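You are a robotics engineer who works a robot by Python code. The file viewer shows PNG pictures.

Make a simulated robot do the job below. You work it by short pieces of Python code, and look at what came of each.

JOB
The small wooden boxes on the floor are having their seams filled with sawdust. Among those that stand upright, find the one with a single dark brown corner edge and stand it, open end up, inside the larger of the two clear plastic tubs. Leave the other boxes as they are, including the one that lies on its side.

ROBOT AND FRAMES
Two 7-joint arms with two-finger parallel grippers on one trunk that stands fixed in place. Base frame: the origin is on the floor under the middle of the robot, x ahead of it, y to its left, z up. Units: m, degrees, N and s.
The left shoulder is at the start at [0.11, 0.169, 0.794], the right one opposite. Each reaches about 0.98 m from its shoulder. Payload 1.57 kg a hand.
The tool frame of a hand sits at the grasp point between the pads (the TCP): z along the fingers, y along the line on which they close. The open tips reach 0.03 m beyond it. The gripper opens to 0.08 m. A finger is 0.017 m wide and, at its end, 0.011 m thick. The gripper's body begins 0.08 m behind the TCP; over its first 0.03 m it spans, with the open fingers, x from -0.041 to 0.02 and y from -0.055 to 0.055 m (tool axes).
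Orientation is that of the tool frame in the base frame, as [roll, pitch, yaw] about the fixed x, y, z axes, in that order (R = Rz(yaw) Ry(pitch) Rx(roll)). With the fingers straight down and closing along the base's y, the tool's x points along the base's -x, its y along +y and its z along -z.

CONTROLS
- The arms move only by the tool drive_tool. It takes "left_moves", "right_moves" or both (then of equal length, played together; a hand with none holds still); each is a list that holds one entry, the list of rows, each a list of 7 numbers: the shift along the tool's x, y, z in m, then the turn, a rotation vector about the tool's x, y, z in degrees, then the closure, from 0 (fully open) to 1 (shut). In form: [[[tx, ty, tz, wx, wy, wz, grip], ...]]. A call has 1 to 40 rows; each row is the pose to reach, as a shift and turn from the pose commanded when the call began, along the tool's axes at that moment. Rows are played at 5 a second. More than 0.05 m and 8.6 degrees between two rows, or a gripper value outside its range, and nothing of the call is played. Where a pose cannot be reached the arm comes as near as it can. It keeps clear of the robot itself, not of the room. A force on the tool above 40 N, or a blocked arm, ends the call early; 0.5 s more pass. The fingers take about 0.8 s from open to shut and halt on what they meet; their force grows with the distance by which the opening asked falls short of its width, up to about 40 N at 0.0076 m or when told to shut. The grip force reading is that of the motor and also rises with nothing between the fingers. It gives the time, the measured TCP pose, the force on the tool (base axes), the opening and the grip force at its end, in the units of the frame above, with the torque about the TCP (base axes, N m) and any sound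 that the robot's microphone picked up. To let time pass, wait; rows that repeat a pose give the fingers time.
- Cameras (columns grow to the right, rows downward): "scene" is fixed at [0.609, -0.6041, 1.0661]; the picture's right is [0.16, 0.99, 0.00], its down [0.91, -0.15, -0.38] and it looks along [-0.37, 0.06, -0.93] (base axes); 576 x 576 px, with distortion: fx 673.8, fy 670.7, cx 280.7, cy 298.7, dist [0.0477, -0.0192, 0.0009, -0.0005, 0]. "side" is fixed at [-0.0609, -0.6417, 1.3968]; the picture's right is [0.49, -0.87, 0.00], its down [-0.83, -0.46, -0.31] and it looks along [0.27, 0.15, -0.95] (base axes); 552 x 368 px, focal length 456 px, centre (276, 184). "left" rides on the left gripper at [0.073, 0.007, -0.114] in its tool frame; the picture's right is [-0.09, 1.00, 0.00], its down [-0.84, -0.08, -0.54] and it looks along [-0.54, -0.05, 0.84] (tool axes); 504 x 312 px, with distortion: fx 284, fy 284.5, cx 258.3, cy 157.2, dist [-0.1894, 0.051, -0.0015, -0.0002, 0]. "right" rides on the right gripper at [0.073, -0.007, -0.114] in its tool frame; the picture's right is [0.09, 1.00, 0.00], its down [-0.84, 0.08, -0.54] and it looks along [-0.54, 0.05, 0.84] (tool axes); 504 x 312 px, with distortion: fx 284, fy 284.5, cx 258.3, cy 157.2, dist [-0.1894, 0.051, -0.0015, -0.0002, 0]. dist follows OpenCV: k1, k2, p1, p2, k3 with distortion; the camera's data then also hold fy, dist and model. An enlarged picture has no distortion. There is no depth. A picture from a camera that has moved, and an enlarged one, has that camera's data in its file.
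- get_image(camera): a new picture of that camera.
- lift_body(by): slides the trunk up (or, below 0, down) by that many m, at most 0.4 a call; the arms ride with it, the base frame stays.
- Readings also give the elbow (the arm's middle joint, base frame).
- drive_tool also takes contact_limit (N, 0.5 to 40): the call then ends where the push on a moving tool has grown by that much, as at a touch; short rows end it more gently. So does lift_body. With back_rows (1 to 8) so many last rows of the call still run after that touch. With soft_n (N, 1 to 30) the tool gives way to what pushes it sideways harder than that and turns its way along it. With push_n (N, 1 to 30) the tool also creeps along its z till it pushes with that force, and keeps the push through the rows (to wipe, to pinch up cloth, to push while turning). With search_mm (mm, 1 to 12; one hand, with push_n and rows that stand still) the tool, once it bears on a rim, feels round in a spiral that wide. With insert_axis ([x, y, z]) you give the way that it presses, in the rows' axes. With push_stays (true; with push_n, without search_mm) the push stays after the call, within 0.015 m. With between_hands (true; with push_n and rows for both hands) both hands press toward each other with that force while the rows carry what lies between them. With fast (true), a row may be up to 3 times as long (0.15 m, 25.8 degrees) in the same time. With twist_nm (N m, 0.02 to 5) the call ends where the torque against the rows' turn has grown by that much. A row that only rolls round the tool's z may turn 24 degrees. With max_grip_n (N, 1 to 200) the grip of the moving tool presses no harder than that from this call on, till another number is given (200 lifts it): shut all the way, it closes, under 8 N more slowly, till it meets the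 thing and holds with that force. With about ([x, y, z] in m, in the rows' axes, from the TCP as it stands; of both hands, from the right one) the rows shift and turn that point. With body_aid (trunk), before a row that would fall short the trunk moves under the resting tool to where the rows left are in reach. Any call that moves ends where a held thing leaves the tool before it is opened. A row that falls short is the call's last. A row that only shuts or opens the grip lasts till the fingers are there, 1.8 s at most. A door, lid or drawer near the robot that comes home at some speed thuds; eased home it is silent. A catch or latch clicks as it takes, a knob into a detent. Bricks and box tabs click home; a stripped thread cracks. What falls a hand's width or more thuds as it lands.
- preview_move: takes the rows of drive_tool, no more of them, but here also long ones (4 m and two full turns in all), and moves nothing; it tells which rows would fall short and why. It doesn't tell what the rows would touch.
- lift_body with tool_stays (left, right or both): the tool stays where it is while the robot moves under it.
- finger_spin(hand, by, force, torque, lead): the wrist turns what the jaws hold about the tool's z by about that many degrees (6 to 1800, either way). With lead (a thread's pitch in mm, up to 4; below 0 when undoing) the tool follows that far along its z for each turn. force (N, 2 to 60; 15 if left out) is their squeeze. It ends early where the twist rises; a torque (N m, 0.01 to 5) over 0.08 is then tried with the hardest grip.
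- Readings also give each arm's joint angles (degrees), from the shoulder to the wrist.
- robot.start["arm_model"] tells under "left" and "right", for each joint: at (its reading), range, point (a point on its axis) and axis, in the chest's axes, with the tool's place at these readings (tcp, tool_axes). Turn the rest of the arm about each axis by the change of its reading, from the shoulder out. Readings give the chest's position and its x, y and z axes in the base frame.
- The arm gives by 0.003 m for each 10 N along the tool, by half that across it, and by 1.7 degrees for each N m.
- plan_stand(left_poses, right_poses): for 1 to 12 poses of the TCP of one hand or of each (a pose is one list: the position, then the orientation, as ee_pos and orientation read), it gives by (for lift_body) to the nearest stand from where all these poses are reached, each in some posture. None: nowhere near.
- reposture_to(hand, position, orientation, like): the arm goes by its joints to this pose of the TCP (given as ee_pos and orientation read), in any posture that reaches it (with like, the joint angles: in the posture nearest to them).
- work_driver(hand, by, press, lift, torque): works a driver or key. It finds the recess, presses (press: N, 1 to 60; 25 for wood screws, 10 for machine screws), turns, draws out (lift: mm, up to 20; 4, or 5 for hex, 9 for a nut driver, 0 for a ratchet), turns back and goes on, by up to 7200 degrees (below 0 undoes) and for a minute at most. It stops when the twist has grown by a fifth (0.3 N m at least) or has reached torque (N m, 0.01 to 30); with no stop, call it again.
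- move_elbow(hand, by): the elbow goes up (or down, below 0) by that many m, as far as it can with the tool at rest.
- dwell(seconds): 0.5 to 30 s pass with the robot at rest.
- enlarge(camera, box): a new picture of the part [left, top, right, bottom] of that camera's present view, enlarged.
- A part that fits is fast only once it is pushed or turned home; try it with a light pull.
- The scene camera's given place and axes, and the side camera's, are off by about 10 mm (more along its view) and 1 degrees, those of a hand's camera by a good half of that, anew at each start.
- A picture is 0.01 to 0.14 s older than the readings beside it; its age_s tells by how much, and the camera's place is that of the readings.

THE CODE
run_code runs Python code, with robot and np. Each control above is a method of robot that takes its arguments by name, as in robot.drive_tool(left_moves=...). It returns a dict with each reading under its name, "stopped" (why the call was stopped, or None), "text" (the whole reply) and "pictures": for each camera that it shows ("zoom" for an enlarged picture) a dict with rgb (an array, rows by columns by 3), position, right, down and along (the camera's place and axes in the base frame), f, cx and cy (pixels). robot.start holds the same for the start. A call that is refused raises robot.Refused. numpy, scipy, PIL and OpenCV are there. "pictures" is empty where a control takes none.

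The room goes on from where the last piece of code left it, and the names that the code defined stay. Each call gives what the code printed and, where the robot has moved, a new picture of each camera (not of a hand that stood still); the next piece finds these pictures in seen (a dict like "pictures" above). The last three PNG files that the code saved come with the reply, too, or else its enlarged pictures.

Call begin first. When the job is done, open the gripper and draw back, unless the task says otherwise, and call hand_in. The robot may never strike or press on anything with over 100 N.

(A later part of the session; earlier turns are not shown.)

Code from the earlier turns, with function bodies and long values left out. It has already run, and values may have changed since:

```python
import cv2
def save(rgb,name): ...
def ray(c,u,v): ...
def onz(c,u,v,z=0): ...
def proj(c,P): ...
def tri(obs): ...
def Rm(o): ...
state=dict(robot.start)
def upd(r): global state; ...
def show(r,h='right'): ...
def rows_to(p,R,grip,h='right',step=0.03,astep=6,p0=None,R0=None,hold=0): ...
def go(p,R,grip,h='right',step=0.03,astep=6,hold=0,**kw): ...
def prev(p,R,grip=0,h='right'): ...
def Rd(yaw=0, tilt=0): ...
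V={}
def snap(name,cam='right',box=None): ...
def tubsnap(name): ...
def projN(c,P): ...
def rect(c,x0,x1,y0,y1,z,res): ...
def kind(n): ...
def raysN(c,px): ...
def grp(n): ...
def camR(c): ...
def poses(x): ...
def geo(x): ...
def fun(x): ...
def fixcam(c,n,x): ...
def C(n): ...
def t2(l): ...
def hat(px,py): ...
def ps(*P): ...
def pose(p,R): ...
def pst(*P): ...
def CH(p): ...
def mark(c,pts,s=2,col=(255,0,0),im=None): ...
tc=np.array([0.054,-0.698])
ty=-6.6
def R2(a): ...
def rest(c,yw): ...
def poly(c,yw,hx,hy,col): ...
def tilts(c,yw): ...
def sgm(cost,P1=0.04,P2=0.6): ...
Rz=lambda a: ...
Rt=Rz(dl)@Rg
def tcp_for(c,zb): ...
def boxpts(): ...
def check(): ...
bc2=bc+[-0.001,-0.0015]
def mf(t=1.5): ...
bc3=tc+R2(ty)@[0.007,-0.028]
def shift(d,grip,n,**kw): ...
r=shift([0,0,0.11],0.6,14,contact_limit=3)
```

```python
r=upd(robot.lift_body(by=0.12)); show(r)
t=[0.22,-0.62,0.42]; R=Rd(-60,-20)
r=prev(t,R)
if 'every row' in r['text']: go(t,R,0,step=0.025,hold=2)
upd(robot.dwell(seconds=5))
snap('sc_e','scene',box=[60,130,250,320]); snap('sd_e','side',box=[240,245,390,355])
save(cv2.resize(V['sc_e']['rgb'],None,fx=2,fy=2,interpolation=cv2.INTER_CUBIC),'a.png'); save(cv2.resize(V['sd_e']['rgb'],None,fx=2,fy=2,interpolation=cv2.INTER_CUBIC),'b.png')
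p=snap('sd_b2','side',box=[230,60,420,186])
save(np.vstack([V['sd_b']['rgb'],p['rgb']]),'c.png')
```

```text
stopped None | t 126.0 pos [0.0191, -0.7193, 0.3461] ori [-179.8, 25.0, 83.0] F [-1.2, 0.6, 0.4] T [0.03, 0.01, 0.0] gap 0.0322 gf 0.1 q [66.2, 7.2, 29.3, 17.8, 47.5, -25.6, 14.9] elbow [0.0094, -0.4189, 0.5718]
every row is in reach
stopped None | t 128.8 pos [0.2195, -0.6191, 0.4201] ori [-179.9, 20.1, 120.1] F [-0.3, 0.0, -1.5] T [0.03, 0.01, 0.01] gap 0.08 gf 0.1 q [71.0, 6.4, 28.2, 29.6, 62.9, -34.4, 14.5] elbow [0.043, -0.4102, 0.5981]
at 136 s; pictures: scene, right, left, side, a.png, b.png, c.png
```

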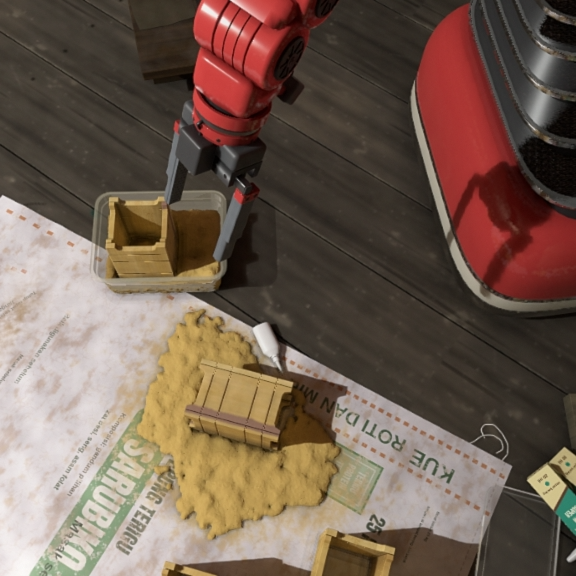

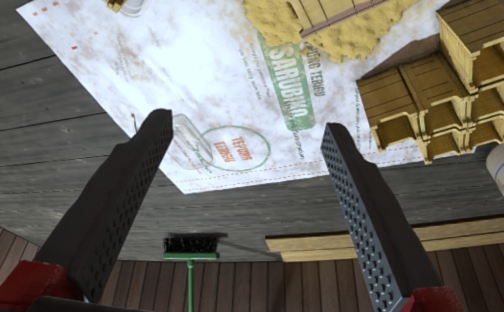

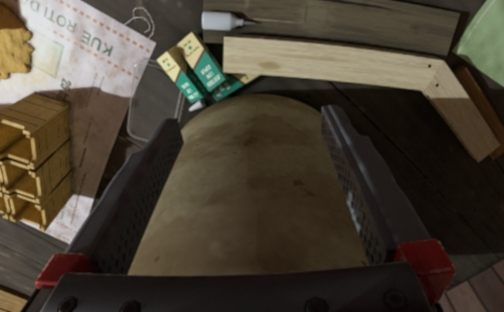

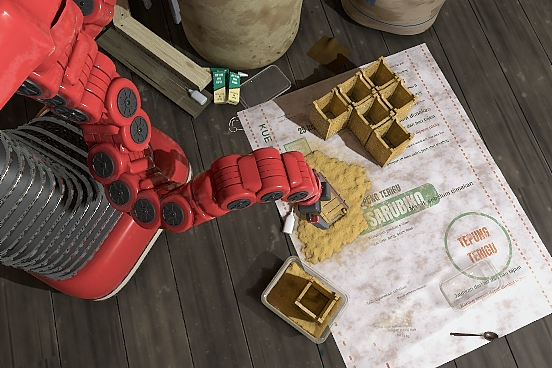

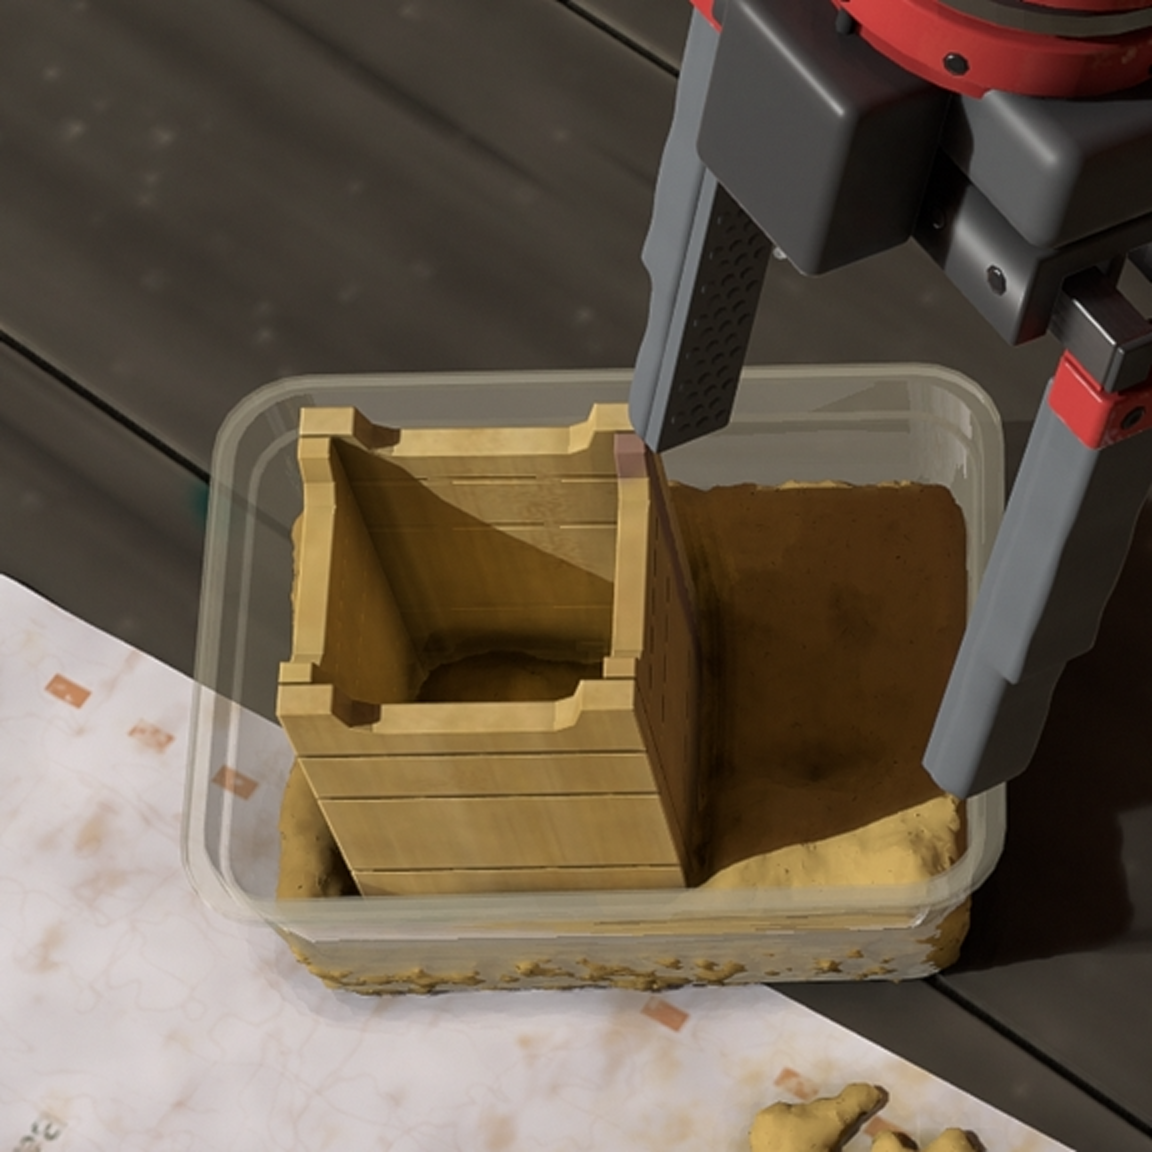

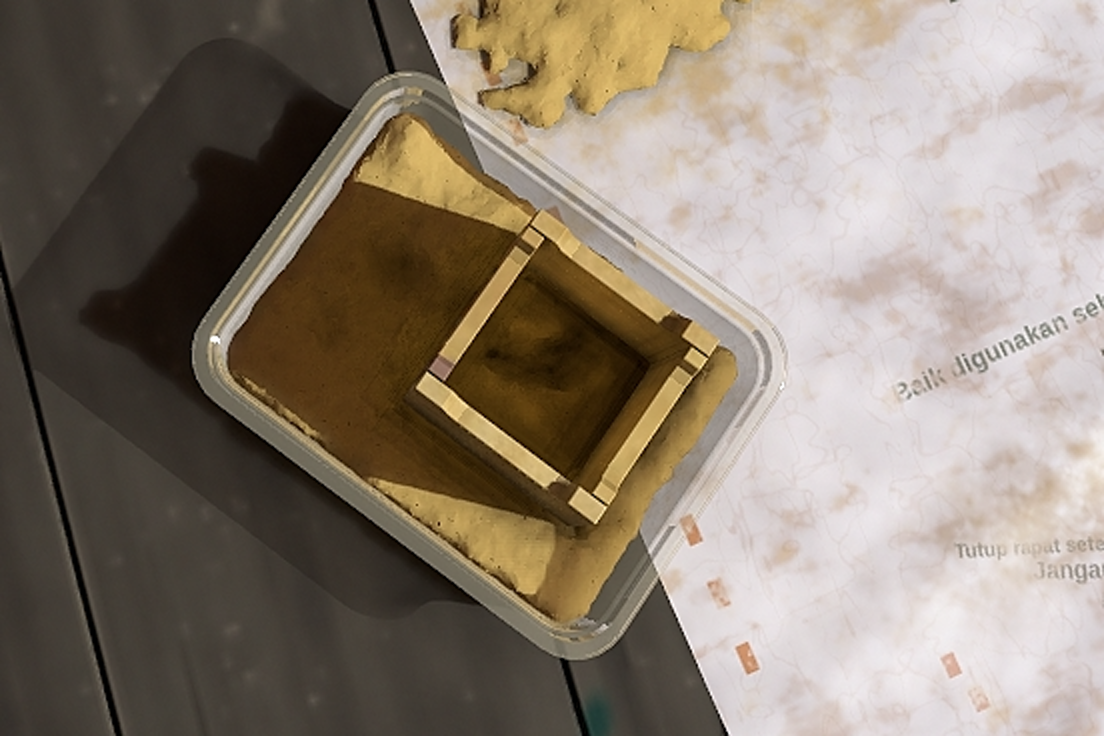

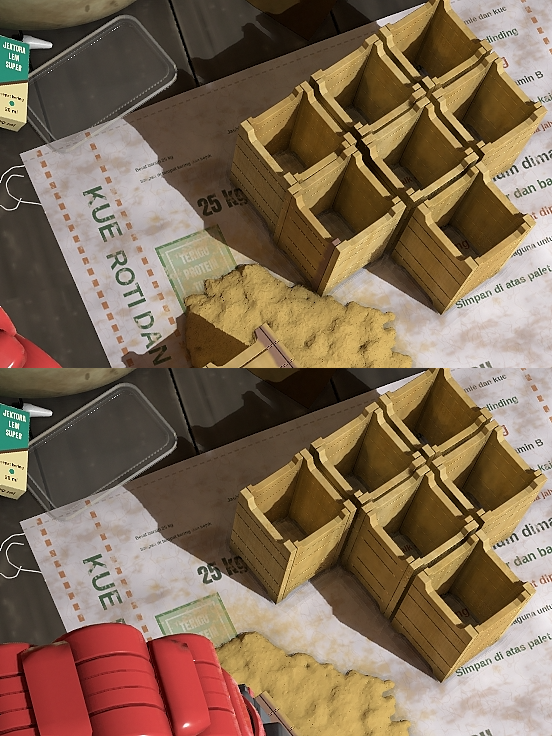

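Request:
hand_in()

```text
Handed in.
```

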